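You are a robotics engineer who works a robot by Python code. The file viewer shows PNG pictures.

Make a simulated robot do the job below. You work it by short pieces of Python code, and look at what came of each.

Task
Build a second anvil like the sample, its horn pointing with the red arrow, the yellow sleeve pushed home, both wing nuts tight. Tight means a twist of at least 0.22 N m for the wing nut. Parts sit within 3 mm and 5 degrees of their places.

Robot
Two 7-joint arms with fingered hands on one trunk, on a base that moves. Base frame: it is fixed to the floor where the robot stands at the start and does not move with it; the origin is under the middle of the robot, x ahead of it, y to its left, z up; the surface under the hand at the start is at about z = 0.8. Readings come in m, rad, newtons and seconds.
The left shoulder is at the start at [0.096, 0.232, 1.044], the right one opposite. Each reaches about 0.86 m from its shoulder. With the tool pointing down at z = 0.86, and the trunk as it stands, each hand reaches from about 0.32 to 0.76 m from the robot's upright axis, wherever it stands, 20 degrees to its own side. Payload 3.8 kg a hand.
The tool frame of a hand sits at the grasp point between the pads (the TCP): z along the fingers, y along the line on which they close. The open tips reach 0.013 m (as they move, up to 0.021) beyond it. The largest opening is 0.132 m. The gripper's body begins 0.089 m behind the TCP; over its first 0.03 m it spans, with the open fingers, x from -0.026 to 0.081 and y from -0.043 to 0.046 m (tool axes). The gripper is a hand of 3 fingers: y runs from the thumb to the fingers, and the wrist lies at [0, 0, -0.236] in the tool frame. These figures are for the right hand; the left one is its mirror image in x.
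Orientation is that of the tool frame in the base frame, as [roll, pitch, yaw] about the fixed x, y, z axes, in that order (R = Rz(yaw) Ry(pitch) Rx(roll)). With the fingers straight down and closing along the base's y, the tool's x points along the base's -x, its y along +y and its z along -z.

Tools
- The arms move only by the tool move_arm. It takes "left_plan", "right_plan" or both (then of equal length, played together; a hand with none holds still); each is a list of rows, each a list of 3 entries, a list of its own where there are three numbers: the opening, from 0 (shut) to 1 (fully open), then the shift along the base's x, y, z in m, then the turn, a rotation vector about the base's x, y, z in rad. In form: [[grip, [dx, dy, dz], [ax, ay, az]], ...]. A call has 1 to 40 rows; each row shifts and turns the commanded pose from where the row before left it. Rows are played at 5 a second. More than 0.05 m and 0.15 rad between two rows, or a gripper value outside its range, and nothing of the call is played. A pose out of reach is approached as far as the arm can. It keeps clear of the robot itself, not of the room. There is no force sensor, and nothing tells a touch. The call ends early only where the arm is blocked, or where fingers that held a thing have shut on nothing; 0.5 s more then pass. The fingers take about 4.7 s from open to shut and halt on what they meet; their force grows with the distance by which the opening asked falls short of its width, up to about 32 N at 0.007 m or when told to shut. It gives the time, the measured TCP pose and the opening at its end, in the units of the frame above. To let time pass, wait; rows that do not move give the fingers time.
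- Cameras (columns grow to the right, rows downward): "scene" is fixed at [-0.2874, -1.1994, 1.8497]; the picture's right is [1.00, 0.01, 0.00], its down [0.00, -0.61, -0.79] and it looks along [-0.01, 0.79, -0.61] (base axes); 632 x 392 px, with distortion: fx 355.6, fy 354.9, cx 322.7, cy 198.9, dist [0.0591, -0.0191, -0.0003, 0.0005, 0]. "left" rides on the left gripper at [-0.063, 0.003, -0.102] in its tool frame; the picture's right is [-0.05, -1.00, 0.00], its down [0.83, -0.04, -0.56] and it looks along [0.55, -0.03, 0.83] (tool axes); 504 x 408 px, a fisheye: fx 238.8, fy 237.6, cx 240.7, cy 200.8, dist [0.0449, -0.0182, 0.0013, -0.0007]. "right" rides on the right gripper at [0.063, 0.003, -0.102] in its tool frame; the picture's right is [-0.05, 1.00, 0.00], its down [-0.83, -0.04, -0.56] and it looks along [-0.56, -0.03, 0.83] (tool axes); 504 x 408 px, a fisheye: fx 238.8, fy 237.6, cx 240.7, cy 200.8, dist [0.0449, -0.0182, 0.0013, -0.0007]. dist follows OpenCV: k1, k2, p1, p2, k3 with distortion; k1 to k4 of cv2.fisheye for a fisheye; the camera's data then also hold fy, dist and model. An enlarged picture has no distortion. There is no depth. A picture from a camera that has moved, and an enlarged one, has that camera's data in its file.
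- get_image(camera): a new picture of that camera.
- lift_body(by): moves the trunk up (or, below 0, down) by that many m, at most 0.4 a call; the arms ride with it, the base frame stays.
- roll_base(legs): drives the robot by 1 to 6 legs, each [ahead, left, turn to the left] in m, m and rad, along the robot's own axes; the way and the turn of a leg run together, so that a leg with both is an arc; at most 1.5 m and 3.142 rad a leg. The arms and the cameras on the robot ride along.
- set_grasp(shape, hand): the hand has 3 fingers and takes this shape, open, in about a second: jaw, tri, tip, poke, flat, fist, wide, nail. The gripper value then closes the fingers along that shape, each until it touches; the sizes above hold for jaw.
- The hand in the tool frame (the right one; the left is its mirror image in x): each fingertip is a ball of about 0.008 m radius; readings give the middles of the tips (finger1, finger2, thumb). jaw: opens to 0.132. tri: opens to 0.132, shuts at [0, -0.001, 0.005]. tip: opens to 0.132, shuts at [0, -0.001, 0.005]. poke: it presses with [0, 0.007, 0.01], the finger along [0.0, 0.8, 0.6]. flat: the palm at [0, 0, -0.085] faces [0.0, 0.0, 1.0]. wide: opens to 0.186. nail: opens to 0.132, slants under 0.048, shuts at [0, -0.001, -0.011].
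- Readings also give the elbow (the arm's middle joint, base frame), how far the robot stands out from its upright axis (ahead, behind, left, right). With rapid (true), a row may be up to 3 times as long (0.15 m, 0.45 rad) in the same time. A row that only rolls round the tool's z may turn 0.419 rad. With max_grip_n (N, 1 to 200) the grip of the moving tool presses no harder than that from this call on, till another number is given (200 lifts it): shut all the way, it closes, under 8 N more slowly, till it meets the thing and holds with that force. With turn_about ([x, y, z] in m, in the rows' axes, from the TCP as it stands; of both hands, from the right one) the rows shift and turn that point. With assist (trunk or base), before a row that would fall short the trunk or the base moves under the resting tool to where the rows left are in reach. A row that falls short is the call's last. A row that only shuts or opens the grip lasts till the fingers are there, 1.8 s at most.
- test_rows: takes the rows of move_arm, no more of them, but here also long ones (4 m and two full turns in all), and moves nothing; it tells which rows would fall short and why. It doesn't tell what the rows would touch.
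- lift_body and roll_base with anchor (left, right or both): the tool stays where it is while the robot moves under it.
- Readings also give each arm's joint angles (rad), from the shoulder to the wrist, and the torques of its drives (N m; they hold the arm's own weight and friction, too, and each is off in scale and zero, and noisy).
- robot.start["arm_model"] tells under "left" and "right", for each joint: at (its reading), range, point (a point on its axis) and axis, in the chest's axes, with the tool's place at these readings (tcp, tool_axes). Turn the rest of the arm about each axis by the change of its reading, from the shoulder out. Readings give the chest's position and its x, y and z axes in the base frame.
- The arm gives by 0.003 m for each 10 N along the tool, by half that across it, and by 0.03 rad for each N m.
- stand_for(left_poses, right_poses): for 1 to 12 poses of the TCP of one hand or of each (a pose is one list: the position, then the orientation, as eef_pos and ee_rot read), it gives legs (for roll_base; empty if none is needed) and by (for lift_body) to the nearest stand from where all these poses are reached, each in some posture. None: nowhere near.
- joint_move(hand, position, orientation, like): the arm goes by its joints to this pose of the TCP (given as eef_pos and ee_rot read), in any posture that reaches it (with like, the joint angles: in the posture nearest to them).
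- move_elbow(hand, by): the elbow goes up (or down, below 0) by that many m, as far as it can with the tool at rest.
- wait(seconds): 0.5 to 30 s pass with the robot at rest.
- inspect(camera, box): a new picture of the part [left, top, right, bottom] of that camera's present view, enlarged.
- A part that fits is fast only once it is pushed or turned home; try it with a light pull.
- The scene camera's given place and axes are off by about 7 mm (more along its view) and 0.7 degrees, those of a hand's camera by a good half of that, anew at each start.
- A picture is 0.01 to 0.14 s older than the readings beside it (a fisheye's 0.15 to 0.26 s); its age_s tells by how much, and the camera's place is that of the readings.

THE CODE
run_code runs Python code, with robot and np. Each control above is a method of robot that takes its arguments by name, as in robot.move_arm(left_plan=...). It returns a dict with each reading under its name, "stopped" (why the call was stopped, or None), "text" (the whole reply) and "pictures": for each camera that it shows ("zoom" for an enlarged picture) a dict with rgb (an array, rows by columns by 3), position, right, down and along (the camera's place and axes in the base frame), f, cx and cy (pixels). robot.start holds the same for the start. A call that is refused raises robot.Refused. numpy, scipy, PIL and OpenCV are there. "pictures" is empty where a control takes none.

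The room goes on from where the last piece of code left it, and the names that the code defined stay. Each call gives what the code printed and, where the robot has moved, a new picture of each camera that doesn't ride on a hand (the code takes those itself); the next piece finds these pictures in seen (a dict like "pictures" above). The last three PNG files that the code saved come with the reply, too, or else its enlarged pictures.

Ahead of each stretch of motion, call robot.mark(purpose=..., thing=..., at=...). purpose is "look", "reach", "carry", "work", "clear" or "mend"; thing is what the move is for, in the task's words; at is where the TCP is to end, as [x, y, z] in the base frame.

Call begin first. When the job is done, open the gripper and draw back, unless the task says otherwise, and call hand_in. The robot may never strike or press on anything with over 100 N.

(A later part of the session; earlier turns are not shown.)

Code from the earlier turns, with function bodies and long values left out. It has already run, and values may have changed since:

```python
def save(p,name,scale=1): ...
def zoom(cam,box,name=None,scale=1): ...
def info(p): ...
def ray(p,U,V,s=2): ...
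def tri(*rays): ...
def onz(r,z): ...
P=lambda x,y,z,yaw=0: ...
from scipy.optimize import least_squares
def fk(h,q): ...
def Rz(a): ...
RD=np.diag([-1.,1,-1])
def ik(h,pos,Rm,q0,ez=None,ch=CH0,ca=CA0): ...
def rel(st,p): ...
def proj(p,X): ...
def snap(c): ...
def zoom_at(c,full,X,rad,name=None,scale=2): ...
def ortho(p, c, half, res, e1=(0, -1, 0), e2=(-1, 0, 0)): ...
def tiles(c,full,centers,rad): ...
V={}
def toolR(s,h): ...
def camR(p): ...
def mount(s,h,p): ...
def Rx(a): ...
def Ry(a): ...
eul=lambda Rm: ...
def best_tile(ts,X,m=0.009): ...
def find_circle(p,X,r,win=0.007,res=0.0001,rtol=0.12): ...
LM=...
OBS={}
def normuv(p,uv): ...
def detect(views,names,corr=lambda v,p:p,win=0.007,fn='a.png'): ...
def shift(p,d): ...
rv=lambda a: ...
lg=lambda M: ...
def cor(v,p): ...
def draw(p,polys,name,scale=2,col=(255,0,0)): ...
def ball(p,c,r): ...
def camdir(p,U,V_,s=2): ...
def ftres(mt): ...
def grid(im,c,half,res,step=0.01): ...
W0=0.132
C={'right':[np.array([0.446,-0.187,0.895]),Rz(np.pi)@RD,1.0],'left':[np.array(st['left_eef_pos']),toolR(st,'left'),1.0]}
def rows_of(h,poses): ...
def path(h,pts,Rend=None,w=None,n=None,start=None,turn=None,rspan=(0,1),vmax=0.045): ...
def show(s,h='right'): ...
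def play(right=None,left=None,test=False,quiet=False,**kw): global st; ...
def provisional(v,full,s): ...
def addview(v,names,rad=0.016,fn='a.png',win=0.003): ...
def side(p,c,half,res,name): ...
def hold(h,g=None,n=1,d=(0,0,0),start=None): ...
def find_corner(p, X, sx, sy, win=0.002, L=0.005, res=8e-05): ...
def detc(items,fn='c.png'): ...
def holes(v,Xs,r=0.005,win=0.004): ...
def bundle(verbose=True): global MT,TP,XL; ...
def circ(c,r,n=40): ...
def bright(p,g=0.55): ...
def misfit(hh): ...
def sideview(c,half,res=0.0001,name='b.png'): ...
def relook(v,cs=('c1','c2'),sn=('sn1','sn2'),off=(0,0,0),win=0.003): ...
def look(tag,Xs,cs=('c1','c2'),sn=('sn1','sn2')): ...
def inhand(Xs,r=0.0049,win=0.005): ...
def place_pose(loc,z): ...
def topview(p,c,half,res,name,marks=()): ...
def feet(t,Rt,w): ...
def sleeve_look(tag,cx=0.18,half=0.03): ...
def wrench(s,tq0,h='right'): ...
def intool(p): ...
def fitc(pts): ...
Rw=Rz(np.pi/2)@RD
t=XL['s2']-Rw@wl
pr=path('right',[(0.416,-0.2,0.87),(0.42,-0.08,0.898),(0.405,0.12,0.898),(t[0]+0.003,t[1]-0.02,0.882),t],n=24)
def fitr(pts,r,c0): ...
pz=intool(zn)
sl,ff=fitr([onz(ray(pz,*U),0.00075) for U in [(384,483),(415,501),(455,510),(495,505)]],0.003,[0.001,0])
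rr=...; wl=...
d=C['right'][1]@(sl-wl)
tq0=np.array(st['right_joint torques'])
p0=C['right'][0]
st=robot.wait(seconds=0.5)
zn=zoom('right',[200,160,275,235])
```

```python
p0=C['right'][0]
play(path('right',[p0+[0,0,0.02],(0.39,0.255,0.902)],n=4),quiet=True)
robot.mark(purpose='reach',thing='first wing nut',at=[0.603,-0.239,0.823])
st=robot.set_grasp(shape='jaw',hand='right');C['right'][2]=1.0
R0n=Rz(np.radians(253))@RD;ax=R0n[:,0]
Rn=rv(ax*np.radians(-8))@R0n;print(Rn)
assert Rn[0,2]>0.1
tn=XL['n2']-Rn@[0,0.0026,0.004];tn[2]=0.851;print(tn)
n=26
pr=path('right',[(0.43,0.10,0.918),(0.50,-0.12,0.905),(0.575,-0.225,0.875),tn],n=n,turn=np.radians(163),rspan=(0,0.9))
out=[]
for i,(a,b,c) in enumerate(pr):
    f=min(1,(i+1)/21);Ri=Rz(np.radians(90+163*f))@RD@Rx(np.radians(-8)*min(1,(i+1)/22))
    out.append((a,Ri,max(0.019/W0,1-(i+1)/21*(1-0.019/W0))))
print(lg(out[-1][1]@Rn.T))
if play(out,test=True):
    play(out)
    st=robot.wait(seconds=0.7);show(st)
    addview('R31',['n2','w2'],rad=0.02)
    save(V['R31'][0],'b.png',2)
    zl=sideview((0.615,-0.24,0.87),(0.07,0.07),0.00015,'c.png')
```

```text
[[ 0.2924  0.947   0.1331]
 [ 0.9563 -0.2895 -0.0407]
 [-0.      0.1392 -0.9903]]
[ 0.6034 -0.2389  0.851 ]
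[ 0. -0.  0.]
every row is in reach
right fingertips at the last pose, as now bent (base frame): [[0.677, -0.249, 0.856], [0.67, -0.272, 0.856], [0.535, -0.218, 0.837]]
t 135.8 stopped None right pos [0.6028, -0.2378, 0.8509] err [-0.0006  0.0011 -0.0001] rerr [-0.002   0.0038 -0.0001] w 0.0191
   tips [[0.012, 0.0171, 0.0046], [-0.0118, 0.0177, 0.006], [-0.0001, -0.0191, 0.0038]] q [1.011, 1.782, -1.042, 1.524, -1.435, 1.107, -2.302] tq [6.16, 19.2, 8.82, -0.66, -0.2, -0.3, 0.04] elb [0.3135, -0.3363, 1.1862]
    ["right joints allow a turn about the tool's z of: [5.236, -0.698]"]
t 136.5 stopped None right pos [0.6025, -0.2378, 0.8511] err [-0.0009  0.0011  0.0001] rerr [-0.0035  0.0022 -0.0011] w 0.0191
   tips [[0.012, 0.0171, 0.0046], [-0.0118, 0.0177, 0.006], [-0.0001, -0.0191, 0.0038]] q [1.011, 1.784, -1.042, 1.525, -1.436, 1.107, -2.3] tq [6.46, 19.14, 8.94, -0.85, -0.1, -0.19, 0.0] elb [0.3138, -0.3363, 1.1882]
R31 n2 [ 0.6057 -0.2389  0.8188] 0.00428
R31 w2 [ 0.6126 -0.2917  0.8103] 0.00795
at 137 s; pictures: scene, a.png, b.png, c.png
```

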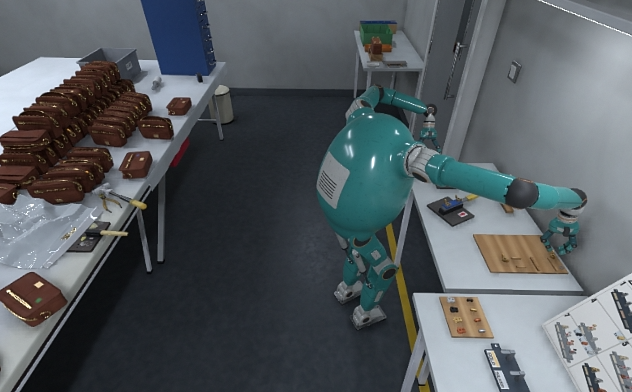

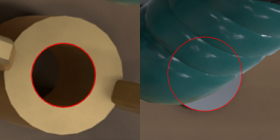

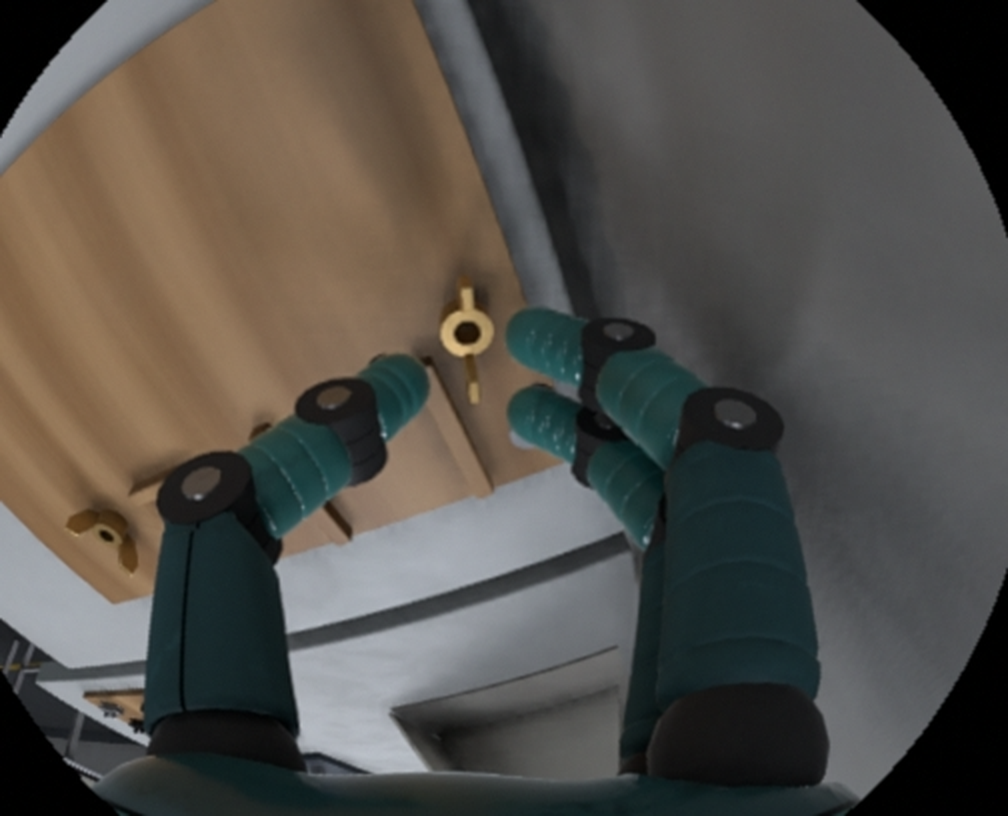

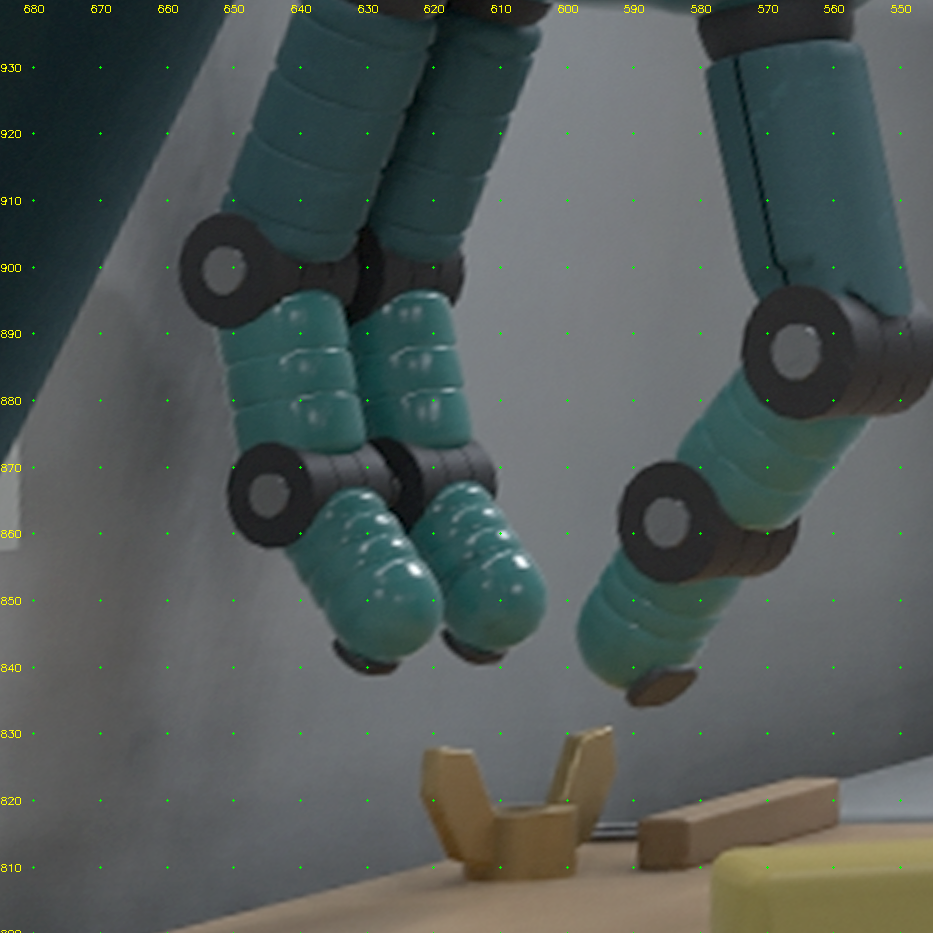

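```python
OBS.pop(('R31','w2'));bundle(['R31','n2']);off=TP['R31'][0]-C['right'][0];print(off)
Rn=R0n@Rx(np.radians(-6.2))
tn=XL['n2']-Rn@[0,0.00245,0.004];tn[2]=0.8242;tn-=off;print(tn)
tq0=np.array(st['right_joint torques'])
play(path('right',[tn+[0,0,0.012],tn],Rn,n=6,rspan=(0,0.6)));st=robot.wait(seconds=0.5);print('F',wrench(st,tq0))
zn=zoom('right',[185,140,285,235]);save(bright(zn,0.7),'b.png',2)
zl=sideview((0.607,-0.24,0.825),(0.04,0.025),0.00008,'c.png')
```

```text
cost 71.1 mountR [ 0.0004  0.003   0.0028 -0.0024 -0.0035 -0.0016] mountL [-0.0001 -0.0004  0.0054  0.0009 -0.0005 -0.0005] odo [-0.0007  0.0007  0.0006]
R31 [ 0.0005 -0.0008  0.0004 -0.0002  0.0005  0.0003] [ 0.603  -0.2386  0.8515]
n2 [ 0.6063 -0.2397  0.8187]
outliers []
[-0.0004  0.0003  0.0005]
[ 0.6039 -0.2392  0.8237]
t 138.0 stopped None right pos [0.603, -0.2387, 0.8246] err [-0.0009  0.0005  0.0009] rerr [-0.0039  0.0008 -0.0031] w 0.0191
   tips [[0.012, 0.0171, 0.0046], [-0.0118, 0.0177, 0.006], [-0.0001, -0.0191, 0.0038]] q [1.063, 1.733, -1.15, 1.47, -1.417, 1.07, -2.328] tq [6.65, 18.15, 8.54, -0.81, -0.01, -0.17, -0.04] elb [0.3236, -0.3328, 1.1738]
    ["right joints allow a turn about the tool's z of: [5.236, -0.524]"]
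F [ 0.0761  0.0527 -0.4595]
at 139 s; pictures: scene, b.png, c.png
```

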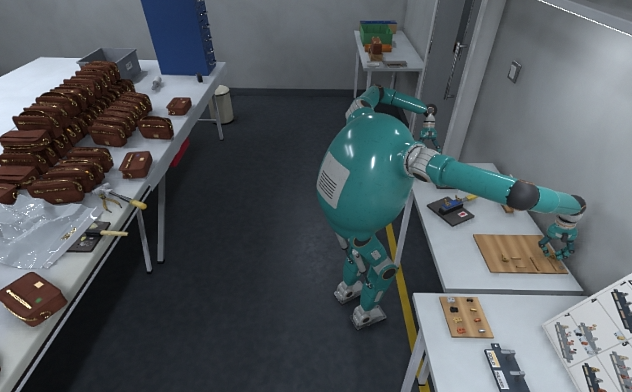

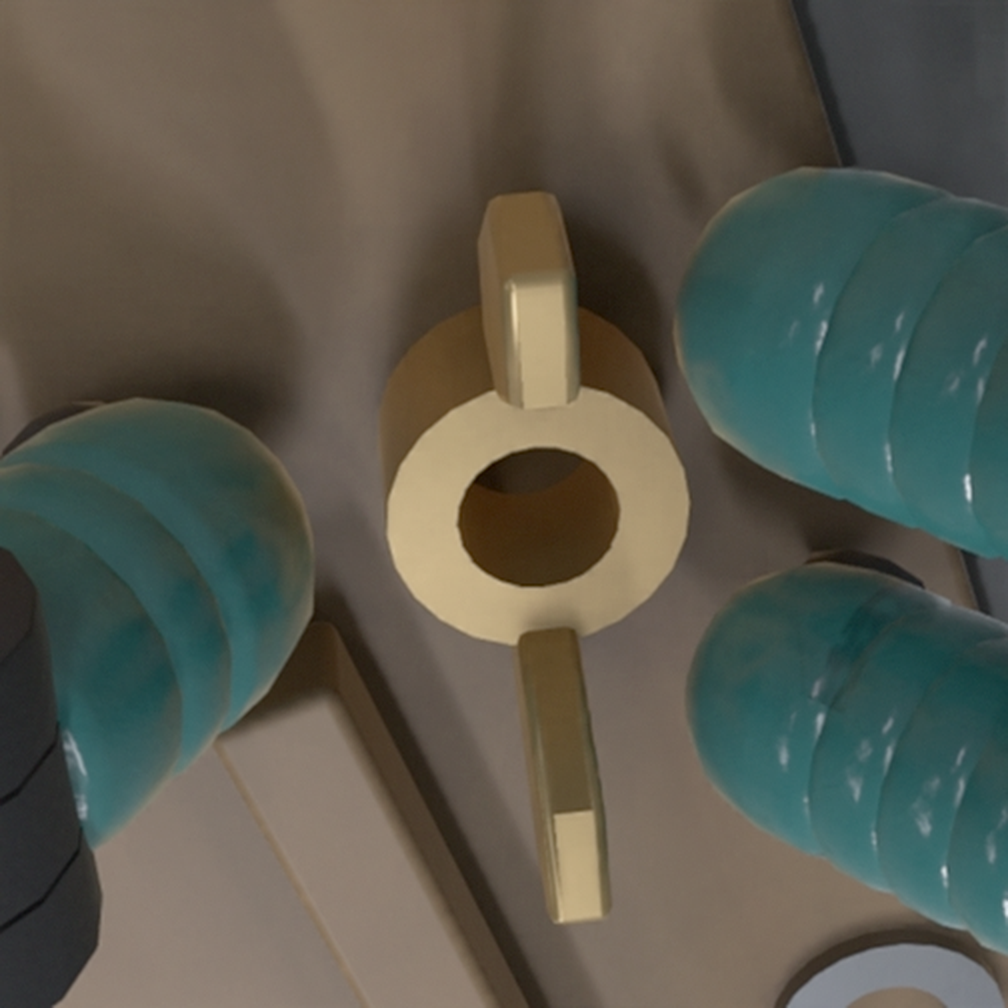

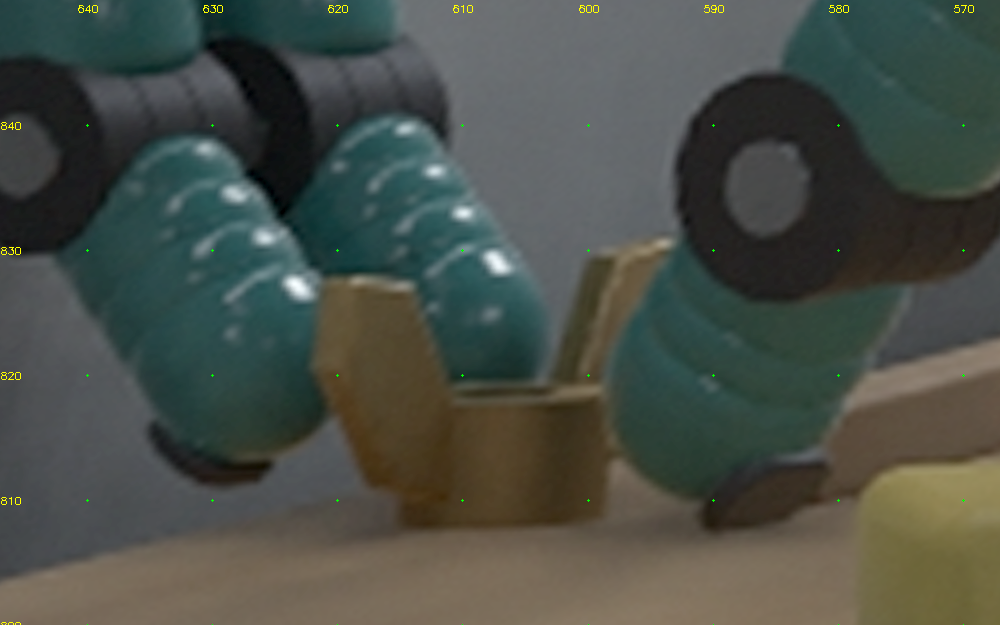

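```python
p0=C['right'][0]
pr=path('right',[p0+[0,0,-0.0016]],n=2);pr+=hold('right',None,1,start=pr[-1]);pr+=hold('right',0,1,start=pr[-1])
play(pr,max_grip_n=5);st=robot.wait(seconds=0.5);show(st);print('F',wrench(st,tq0))
zn=zoom('right',[185,140,285,235]);save(bright(zn,0.7),'b.png',2)
zl=sideview((0.607,-0.24,0.825),(0.04,0.025),0.00008,'c.png')
```

```text
t 140.2 stopped None right pos [0.6032, -0.2384, 0.8242] err [-0.0007  0.0008  0.0021] rerr [-0.0033 -0.0004 -0.0021] w 0.0057
   tips [[0.0118, 0.0093, 0.0046], [-0.012, 0.01, 0.0051], [-0.0001, -0.0129, 0.0037]] q [1.063, 1.731, -1.15, 1.468, -1.417, 1.072, -2.33] tq [5.9, 16.62, 7.65, -0.79, -0.18, -0.4, 0.02] elb [0.3229, -0.331, 1.1731]
    ["right joints allow a turn about the tool's z of: [5.236, -0.524]"]
t 140.7 stopped None right pos [0.6032, -0.2383, 0.8241] err [-0.0007  0.0009  0.002 ] rerr [-0.0033 -0.0004 -0.0021] w 0.0055
   tips [[0.0118, 0.0093, 0.0046], [-0.0113, 0.01, 0.0062], [-0.0001, -0.0129, 0.0037]] q [1.063, 1.731, -1.15, 1.468, -1.417, 1.072, -2.33] tq [6.29, 17.38, 7.86, -0.85, -0.12, -0.26, 0.01] elb [0.3229, -0.331, 1.1731]
F [ 0.7727  0.0336 -3.5196]
at 141 s; pictures: scene, b.png, c.png
```

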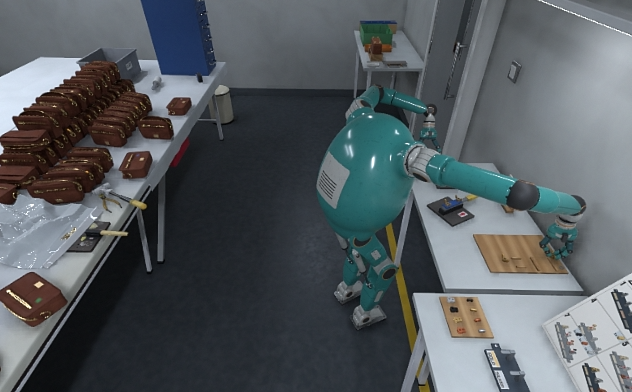

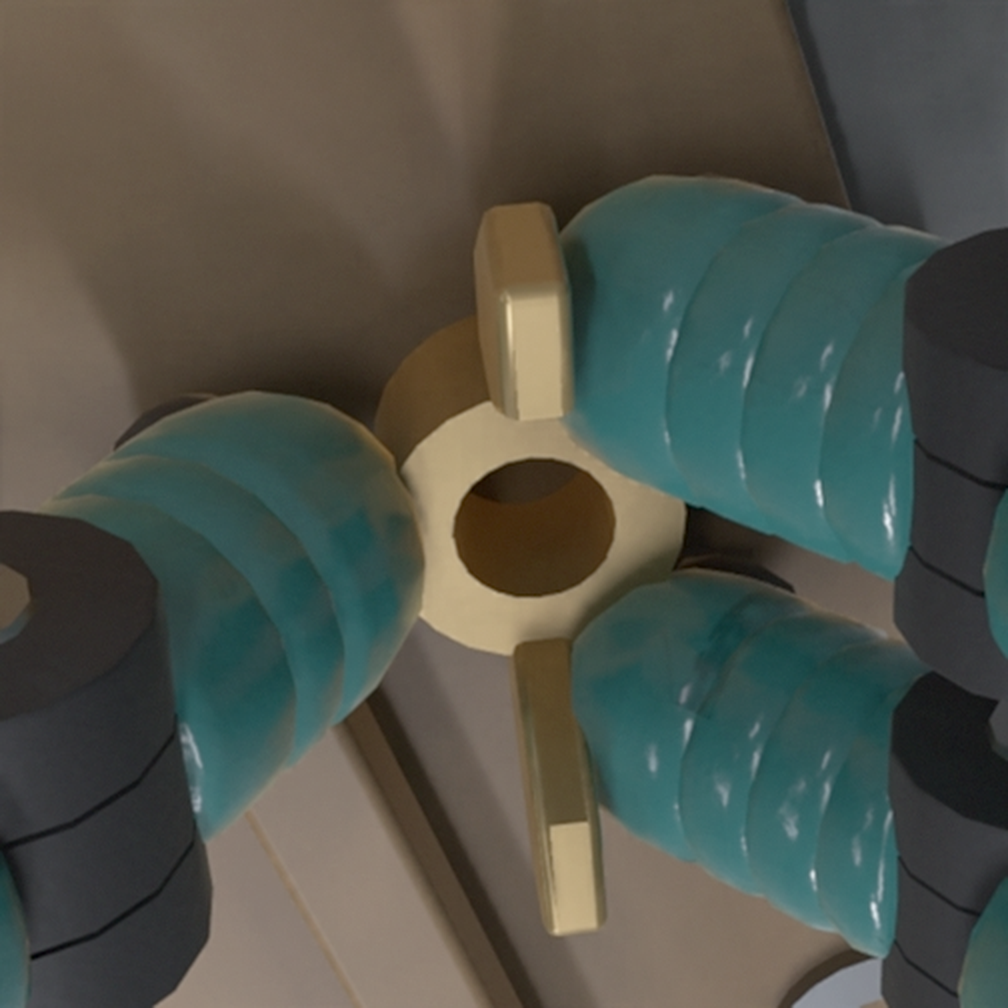

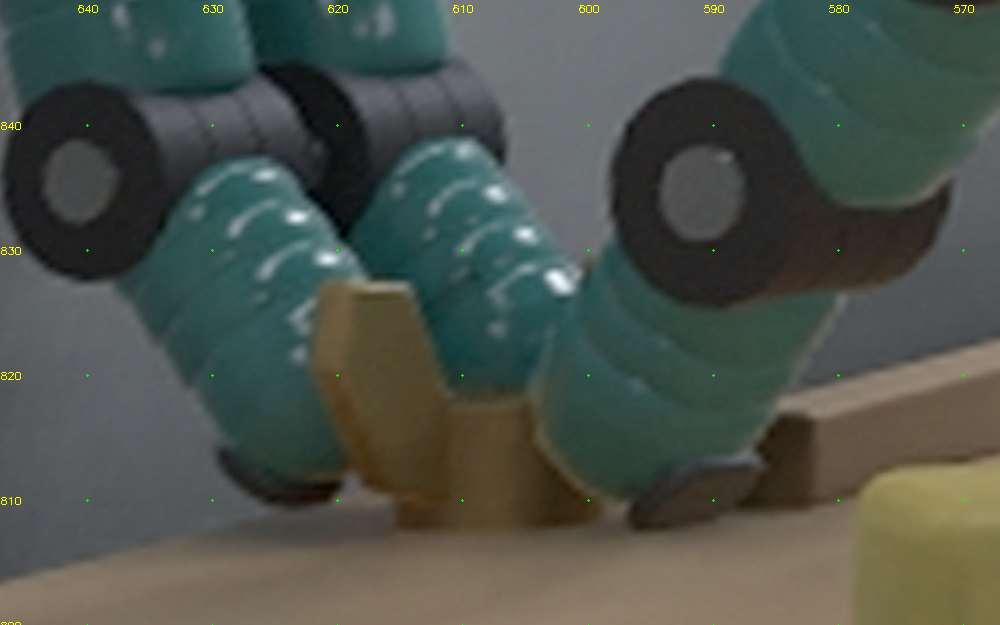

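```python
robot.mark(purpose='carry',thing='first wing nut',at=[0.38,0.285,0.876])
p0=C['right'][0]
play(path('right',[p0+[0,0,0.007],p0+[-0.003,0,0.018],p0+[-0.012,0.004,0.03]],n=6));st=robot.wait(seconds=0.5);show(st)
zn=zoom('right',[185,140,285,235]);save(bright(zn,0.7),'b.png',2)
zl=sideview((0.595,-0.236,0.853),(0.04,0.025),0.00008,'c.png')
```

```text
t 142.2 stopped None right pos [0.5914, -0.2345, 0.853] err [-0.0005  0.0007  0.0009] rerr [-0.0044 -0.0043 -0.0011] w 0.0054
   tips [[0.0118, 0.0093, 0.0046], [-0.0113, 0.01, 0.0062], [-0.0001, -0.0129, 0.0037]] q [1.077, 1.801, -1.124, 1.553, -1.405, 1.108, -2.297] tq [6.71, 17.71, 9.0, -1.1, -0.08, -0.05, -0.02] elb [0.3107, -0.3351, 1.1944]
    ["right joints allow a turn about the tool's z of: [5.236, -0.698]"]
t 142.7 stopped None right pos [0.5917, -0.2346, 0.8531] err [-0.0002  0.0006  0.001 ] rerr [-0.0048 -0.0021 -0.0021] w 0.0054
   tips [[0.0118, 0.0093, 0.0046], [-0.0113, 0.01, 0.0062], [-0.0001, -0.0129, 0.0037]] q [1.077, 1.801, -1.124, 1.552, -1.405, 1.108, -2.299] tq [6.55, 17.05, 8.88, -1.07, -0.1, -0.18, -0.02] elb [0.3107, -0.3351, 1.1944]
at 143 s; pictures: scene, b.png, c.png
```

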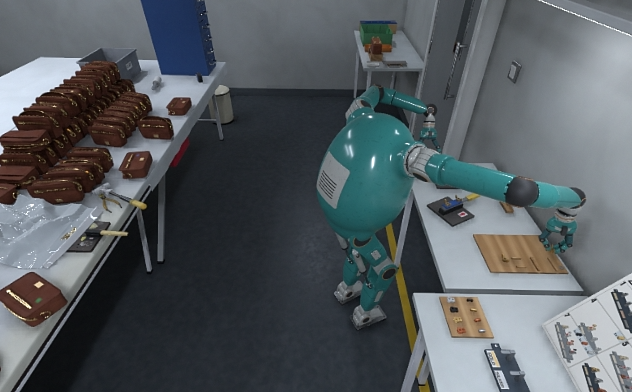

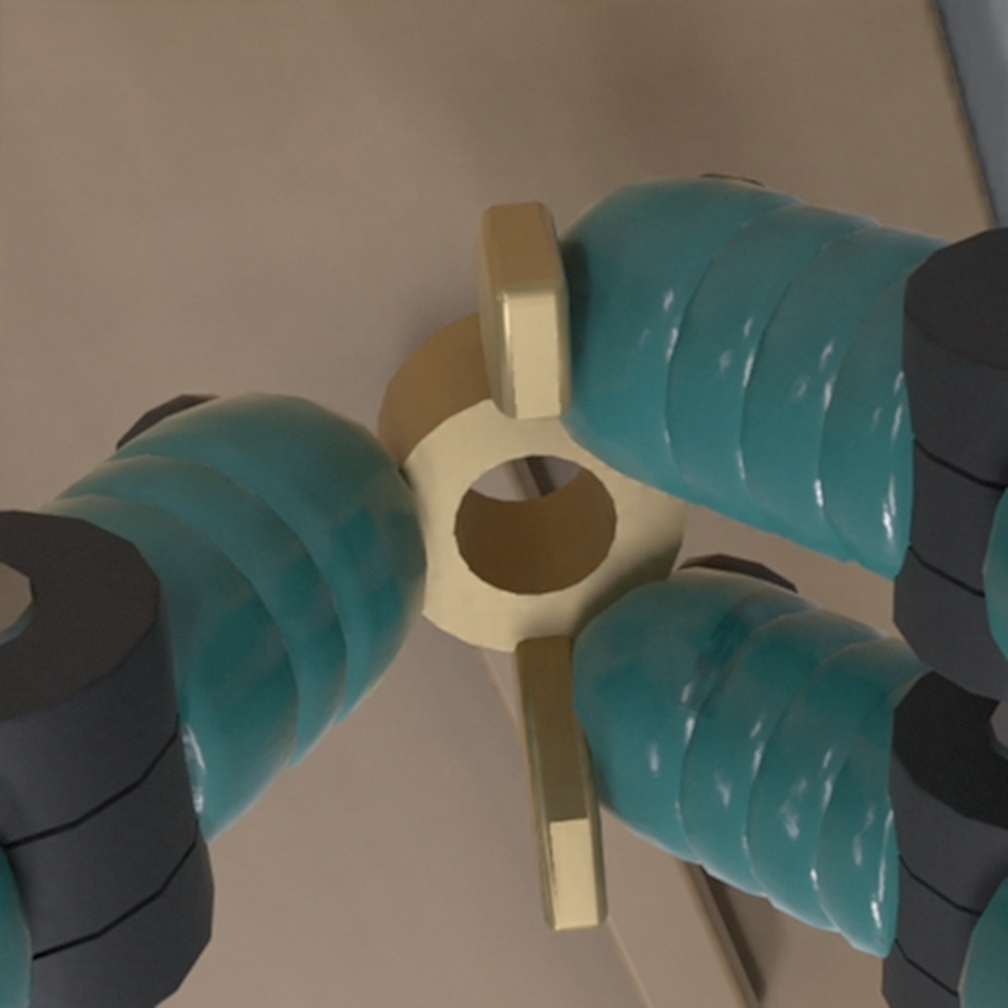

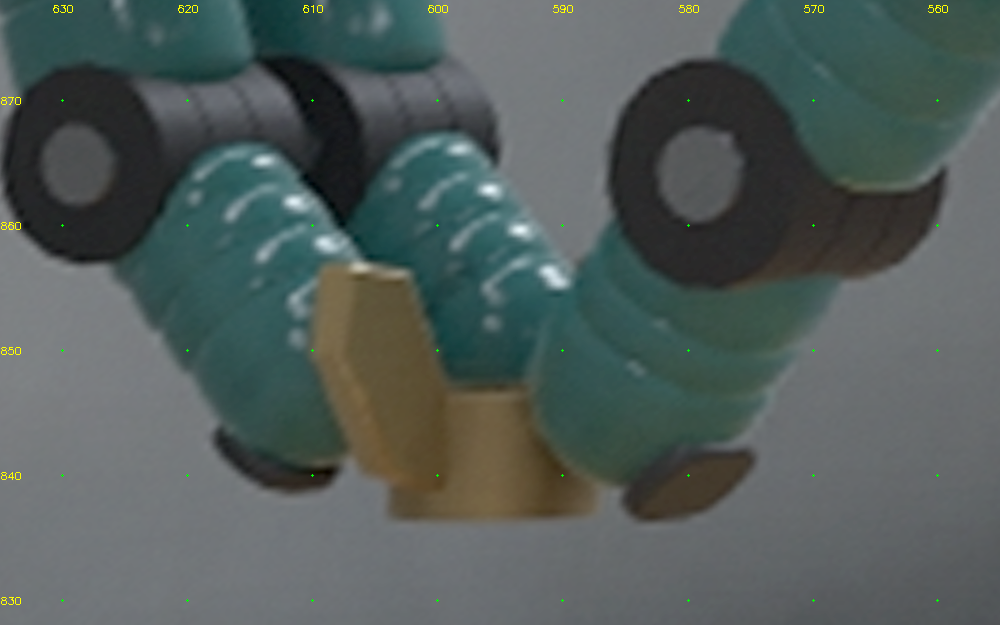

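```python
TILT=Rx(np.radians(-5.9))
def innut(p,T): q=dict(p);q['position']=T@MT['right'][0];q['right'],q['down'],q['along']=(T@MT['right'][1]).T;return q
nl,rr=fitc([onz(ray(innut(zn,TILT),*U),0.005) for U in [(455,525),(480,474),(535,455),(590,471),(616,520),(595,570),(537,594),(478,574)]]);print(nl,rr)
def nutpose(c,yaw,nl,T): Rv=Rz(yaw)@RD;return np.array(c)-Rv@nl,Rv@T
yaw=np.radians(356)
ctr=np.array([XL['s2'][0],XL['s2'][1],0.8755])
t,Rt=nutpose(ctr,yaw,nl,TILT);print(t)
pr=path('right',[(0.565,-0.205,0.885),(0.49,-0.08,0.912),(0.42,0.12,0.914),(t[0]+0.004,t[1]-0.02,0.90),t],Rt,n=24,rspan=(0.08,0.95))
if play(pr,test=True):
    play(pr);st=robot.wait(seconds=0.5)
    addview('R32',[])
    save(V['R32'][0],'a.png',2)
    zn=zoom('right',[185,140,285,235]);save(bright(zn,0.7),'b.png',2)
    zl=sideview((0.38,0.285,0.87),(0.03,0.02),0.00005,'c.png')
```

```text
[0.0006 0.0022 0.005 ] 0.004231829888626728
[0.3804 0.2827 0.8805]
every row is in reach
right fingertips at the last pose, as now bent (base frame): [[0.369, 0.294, 0.878], [0.393, 0.293, 0.877], [0.38, 0.271, 0.876]]
t 148.0 stopped None right pos [0.3806, 0.2826, 0.8814] err [ 0.0002 -0.0001  0.0009] rerr [-0.0006 -0.003   0.0002] w 0.0045
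   tips [[0.0118, 0.0093, 0.0046], [-0.0113, 0.01, 0.0062], [-0.0001, -0.0129, 0.0037]] q [1.62, 0.73, -1.134, 1.751, -1.735, 1.55, -2.824] tq [13.37, 6.87, 10.0, 1.29, -0.12, -0.31, 0.04] elb [0.4226, -0.0391, 1.0971]
    ["right joints allow a turn about the tool's z of: [5.934, -0.175]"]
at 148 s; pictures: scene, a.png, b.png, c.png
```

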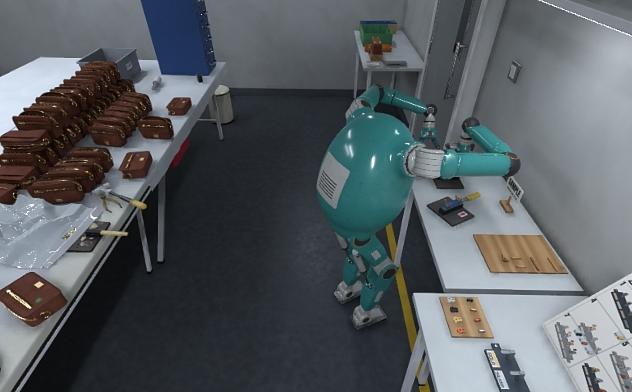

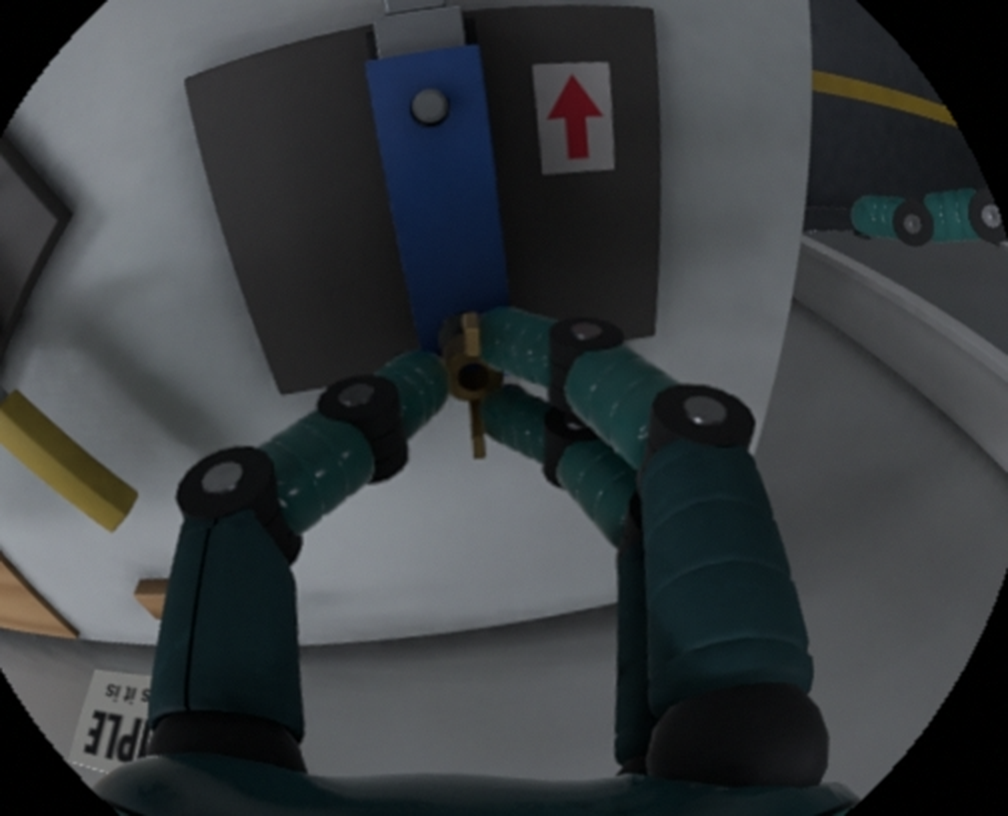

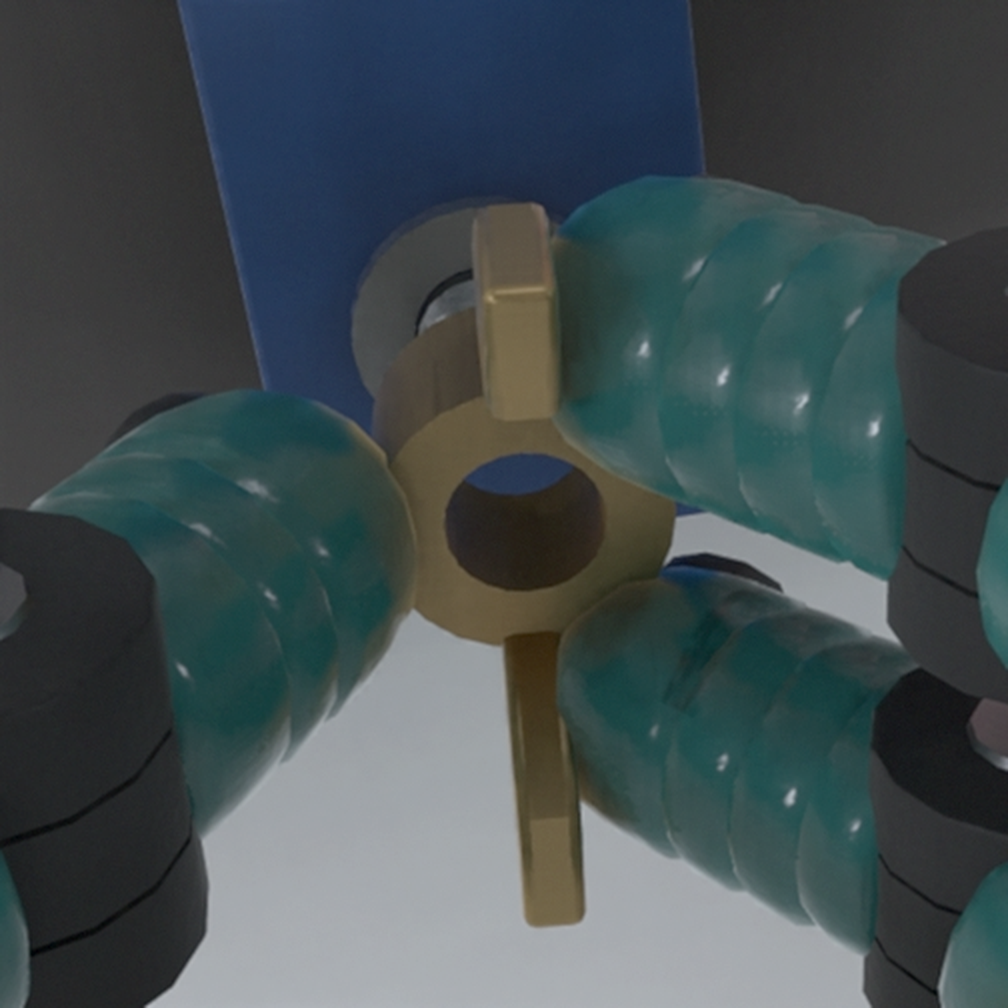

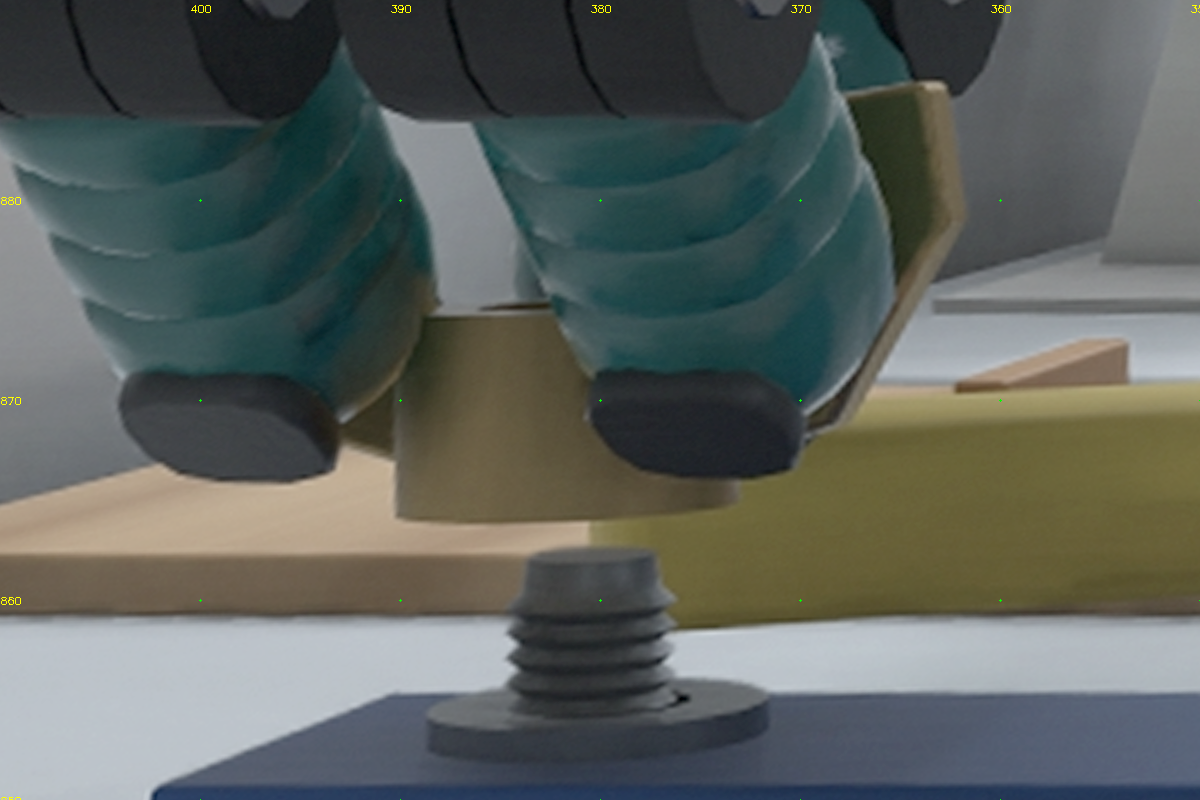

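```python
v='R32';V[v][1].extend(tiles('right',cor(v,V[v][0]),[LM['s1'][0],(0.322,0.333,0.8148)],0.03))
relook(v,cs=('c1','c2','c3','c4'),sn=());detect([v],['s1'],corr=cor,win=0.002,fn='a.png');bundle([v,'s2'])
print('true-cmd',TP[v][0]-C['right'][0],lg(TP[v][1]@C['right'][1].T))
pz=cor(v,zn);zt_=XL['s2'][2]+0.0124
hc,rr=fitc([onz(ray(pz,*U),zt_) for U in [(445,522),(467,474),(525,453),(577,467),(606,518),(585,566),(527,590),(468,570)]]);print('hub top',hc-XL['s2'],rr)
hb,ff=fitr([onz(ray(pz,*U),zt_-0.0102) for U in [(466,482),(490,492),(515,494),(550,486),(575,468)]],0.00425,hc[:2]);print('hub bottom',hb-XL['s2'],ff)
w1=np.mean([onz(ray(pz,*U),zt_+0.0108) for U in [(485,288),(553,287),(494,417),(556,415)]],0);w2=np.mean([onz(ray(pz,*U),zt_+0.0108) for U in [(522,820),(576,817),(527,926),(584,922)]],0);print('wings',w1-XL['s2'],w2-XL['s2'],(w1+w2)/2-XL['s2'])
```

```text
c1 [-0.0002 -0.0008  0.    ]
c2 [-0.0002 -0.0007  0.    ]
c3 [-0.0002 -0.0007  0.    ]
c4 [-0.0002 -0.0007  0.    ]
R32 s1 [0.3142 0.2839 0.8625] 0.00355
cost 83.9 mountR [ 0.0005  0.0031  0.0029 -0.002  -0.0044 -0.0015] mountL [-0.0002 -0.0004  0.0054  0.0007 -0.0001 -0.0007] odo [-0.0007  0.0006  0.0006]
R32 [-0.0004  0.0007  0.0004 -0.0016 -0.0056 -0.003 ] [0.3803 0.2834 0.8816]
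s2 [0.3799 0.2849 0.8624]
outliers []
true-cmd [-0.0001  0.0008  0.0011] [-0.0002 -0.0087 -0.0028]
hub top [0.0007 0.0004 0.0124] 0.00427132304898989
hub bottom [0.0008 0.0008 0.0022] [ 0.0707 -0.0098 -0.0714 -0.0098  0.0595]
wings [-0.0149  0.0013  0.0232] [ 0.0157 -0.0012  0.0232] [0.0004 0.     0.0232]
at 148 s; pictures: c.png, a.png
```

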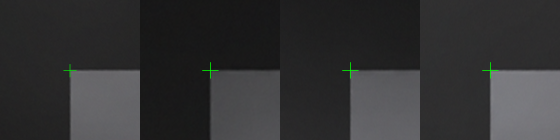

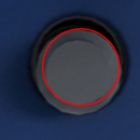

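```python
OBS.pop(('R32','s1'))
nb=TP[v][1].T@(hb-TP[v][0]);off=TP[v][0]-C['right'][0];print(nb)
TILT=Rx(np.radians(-3.7));S2=XL['s2'].copy()
def npose(c,yaw,g=0): R_=Rz(yaw)@RD@TILT;return (np.array(c)-R_@nb-off,R_,g)
tq0=np.array(st['right_joint torques'])
pr=[npose(S2+[0,0,z],yaw) for z in (0.0016,0.0010,0.0,-0.0012,-0.0024)]
play(pr);st=robot.wait(seconds=0.5);print('F',wrench(st,tq0))
def nutlook(c,box=[185,140,285,235]):
    global zn,zl
    zn=zoom('right',box);save(bright(zn,0.7),'b.png',2)
    zl=sideview((c[0],0.285,0.868),(0.03,0.02),0.00005,'c.png')
nutlook(S2)
```

```text
[-0.0002  0.0005  0.0171]
t 149.6 stopped None right pos [0.379, 0.2825, 0.8776] err [-0.0008 -0.0001  0.0016] rerr [ 0.0007 -0.0041 -0.0028] w 0.0045
   tips [[0.0118, 0.0093, 0.0046], [-0.0113, 0.01, 0.0062], [-0.0001, -0.0129, 0.0037]] q [1.63, 0.705, -1.148, 1.719, -1.724, 1.573, -2.827] tq [12.83, 5.25, 9.1, 0.86, -0.12, -0.27, 0.02] elb [0.4203, -0.0293, 1.0982]
    ["right joints allow a turn about the tool's z of: [5.934, -0.175]"]
F [-0.589  -0.3991 -0.7079]
at 150 s; pictures: scene, b.png, c.png
```

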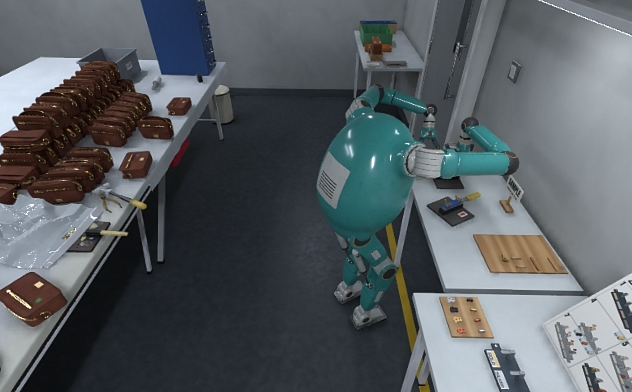

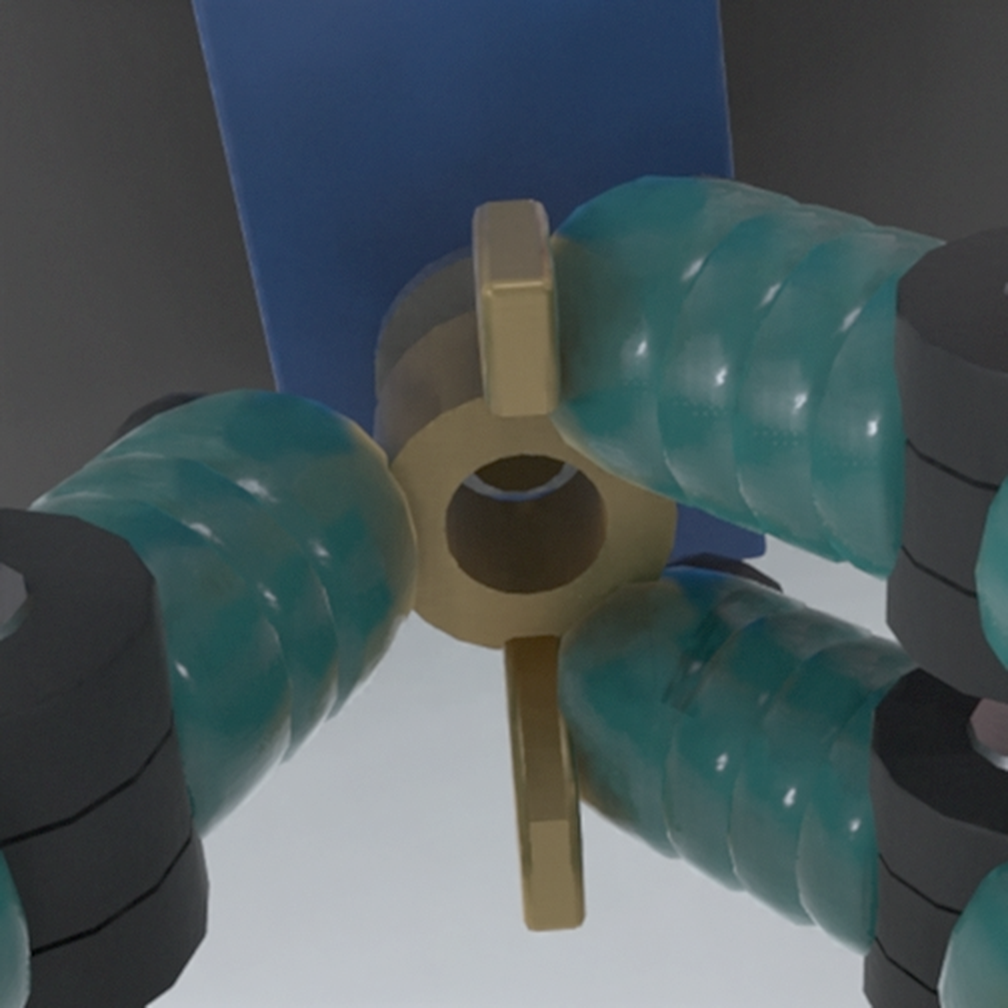

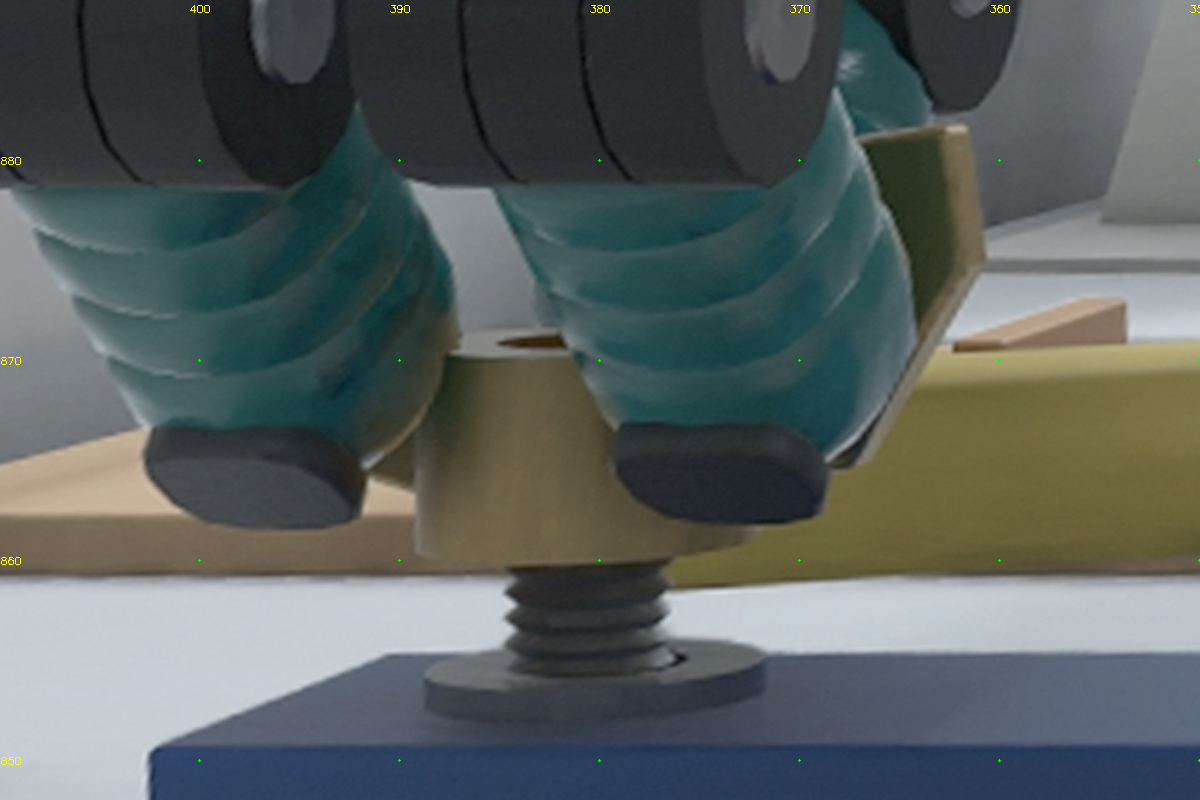

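```python
robot.mark(purpose='work',thing='first wing nut',at=[0.38,0.285,0.87])
PITCH=0.00125
def stroke(c,y0,dy,z0,step=0.148,g=0):
    n=int(np.ceil(abs(dy)/step));return [npose(c+[0,0,z0+PITCH*dy*(i+1)/n/(2*np.pi)],y0+dy*(i+1)/n,g) for i in range(n)]
pr=stroke(S2,yaw,-np.pi,-0.0024)
if play(pr,test=True):
    play(pr);yaw-=np.pi;zc=-0.0024-PITCH/2;st=robot.wait(seconds=0.5);print('F',wrench(st,tq0))
    nutlook(S2)
```

```text
every row is in reach
right fingertips at the last pose, as now bent (base frame): [[0.392, 0.275, 0.873], [0.368, 0.276, 0.872], [0.381, 0.299, 0.872]]
t 154.9 stopped None right pos [0.3795, 0.2854, 0.8781] err [-0.0008 -0.0003  0.0027] rerr [ 0.0047 -0.0043  0.0048] w 0.0034
   tips [[0.0122, 0.0089, 0.0057], [-0.0127, 0.0112, 0.0066], [0.0004, -0.013, 0.0052]] q [1.637, 0.597, -1.114, 1.585, -1.73, 1.73, 0.271] tq [13.4, 6.71, 9.55, 1.22, 0.09, 0.25, 0.08] elb [0.4129, 0.002, 1.0894]
    ["right joints allow a turn about the tool's z of: [2.793, -3.142]"]
F [-0.4953 -2.0669  1.2053]
at 155 s; pictures: scene, b.png, c.png
```

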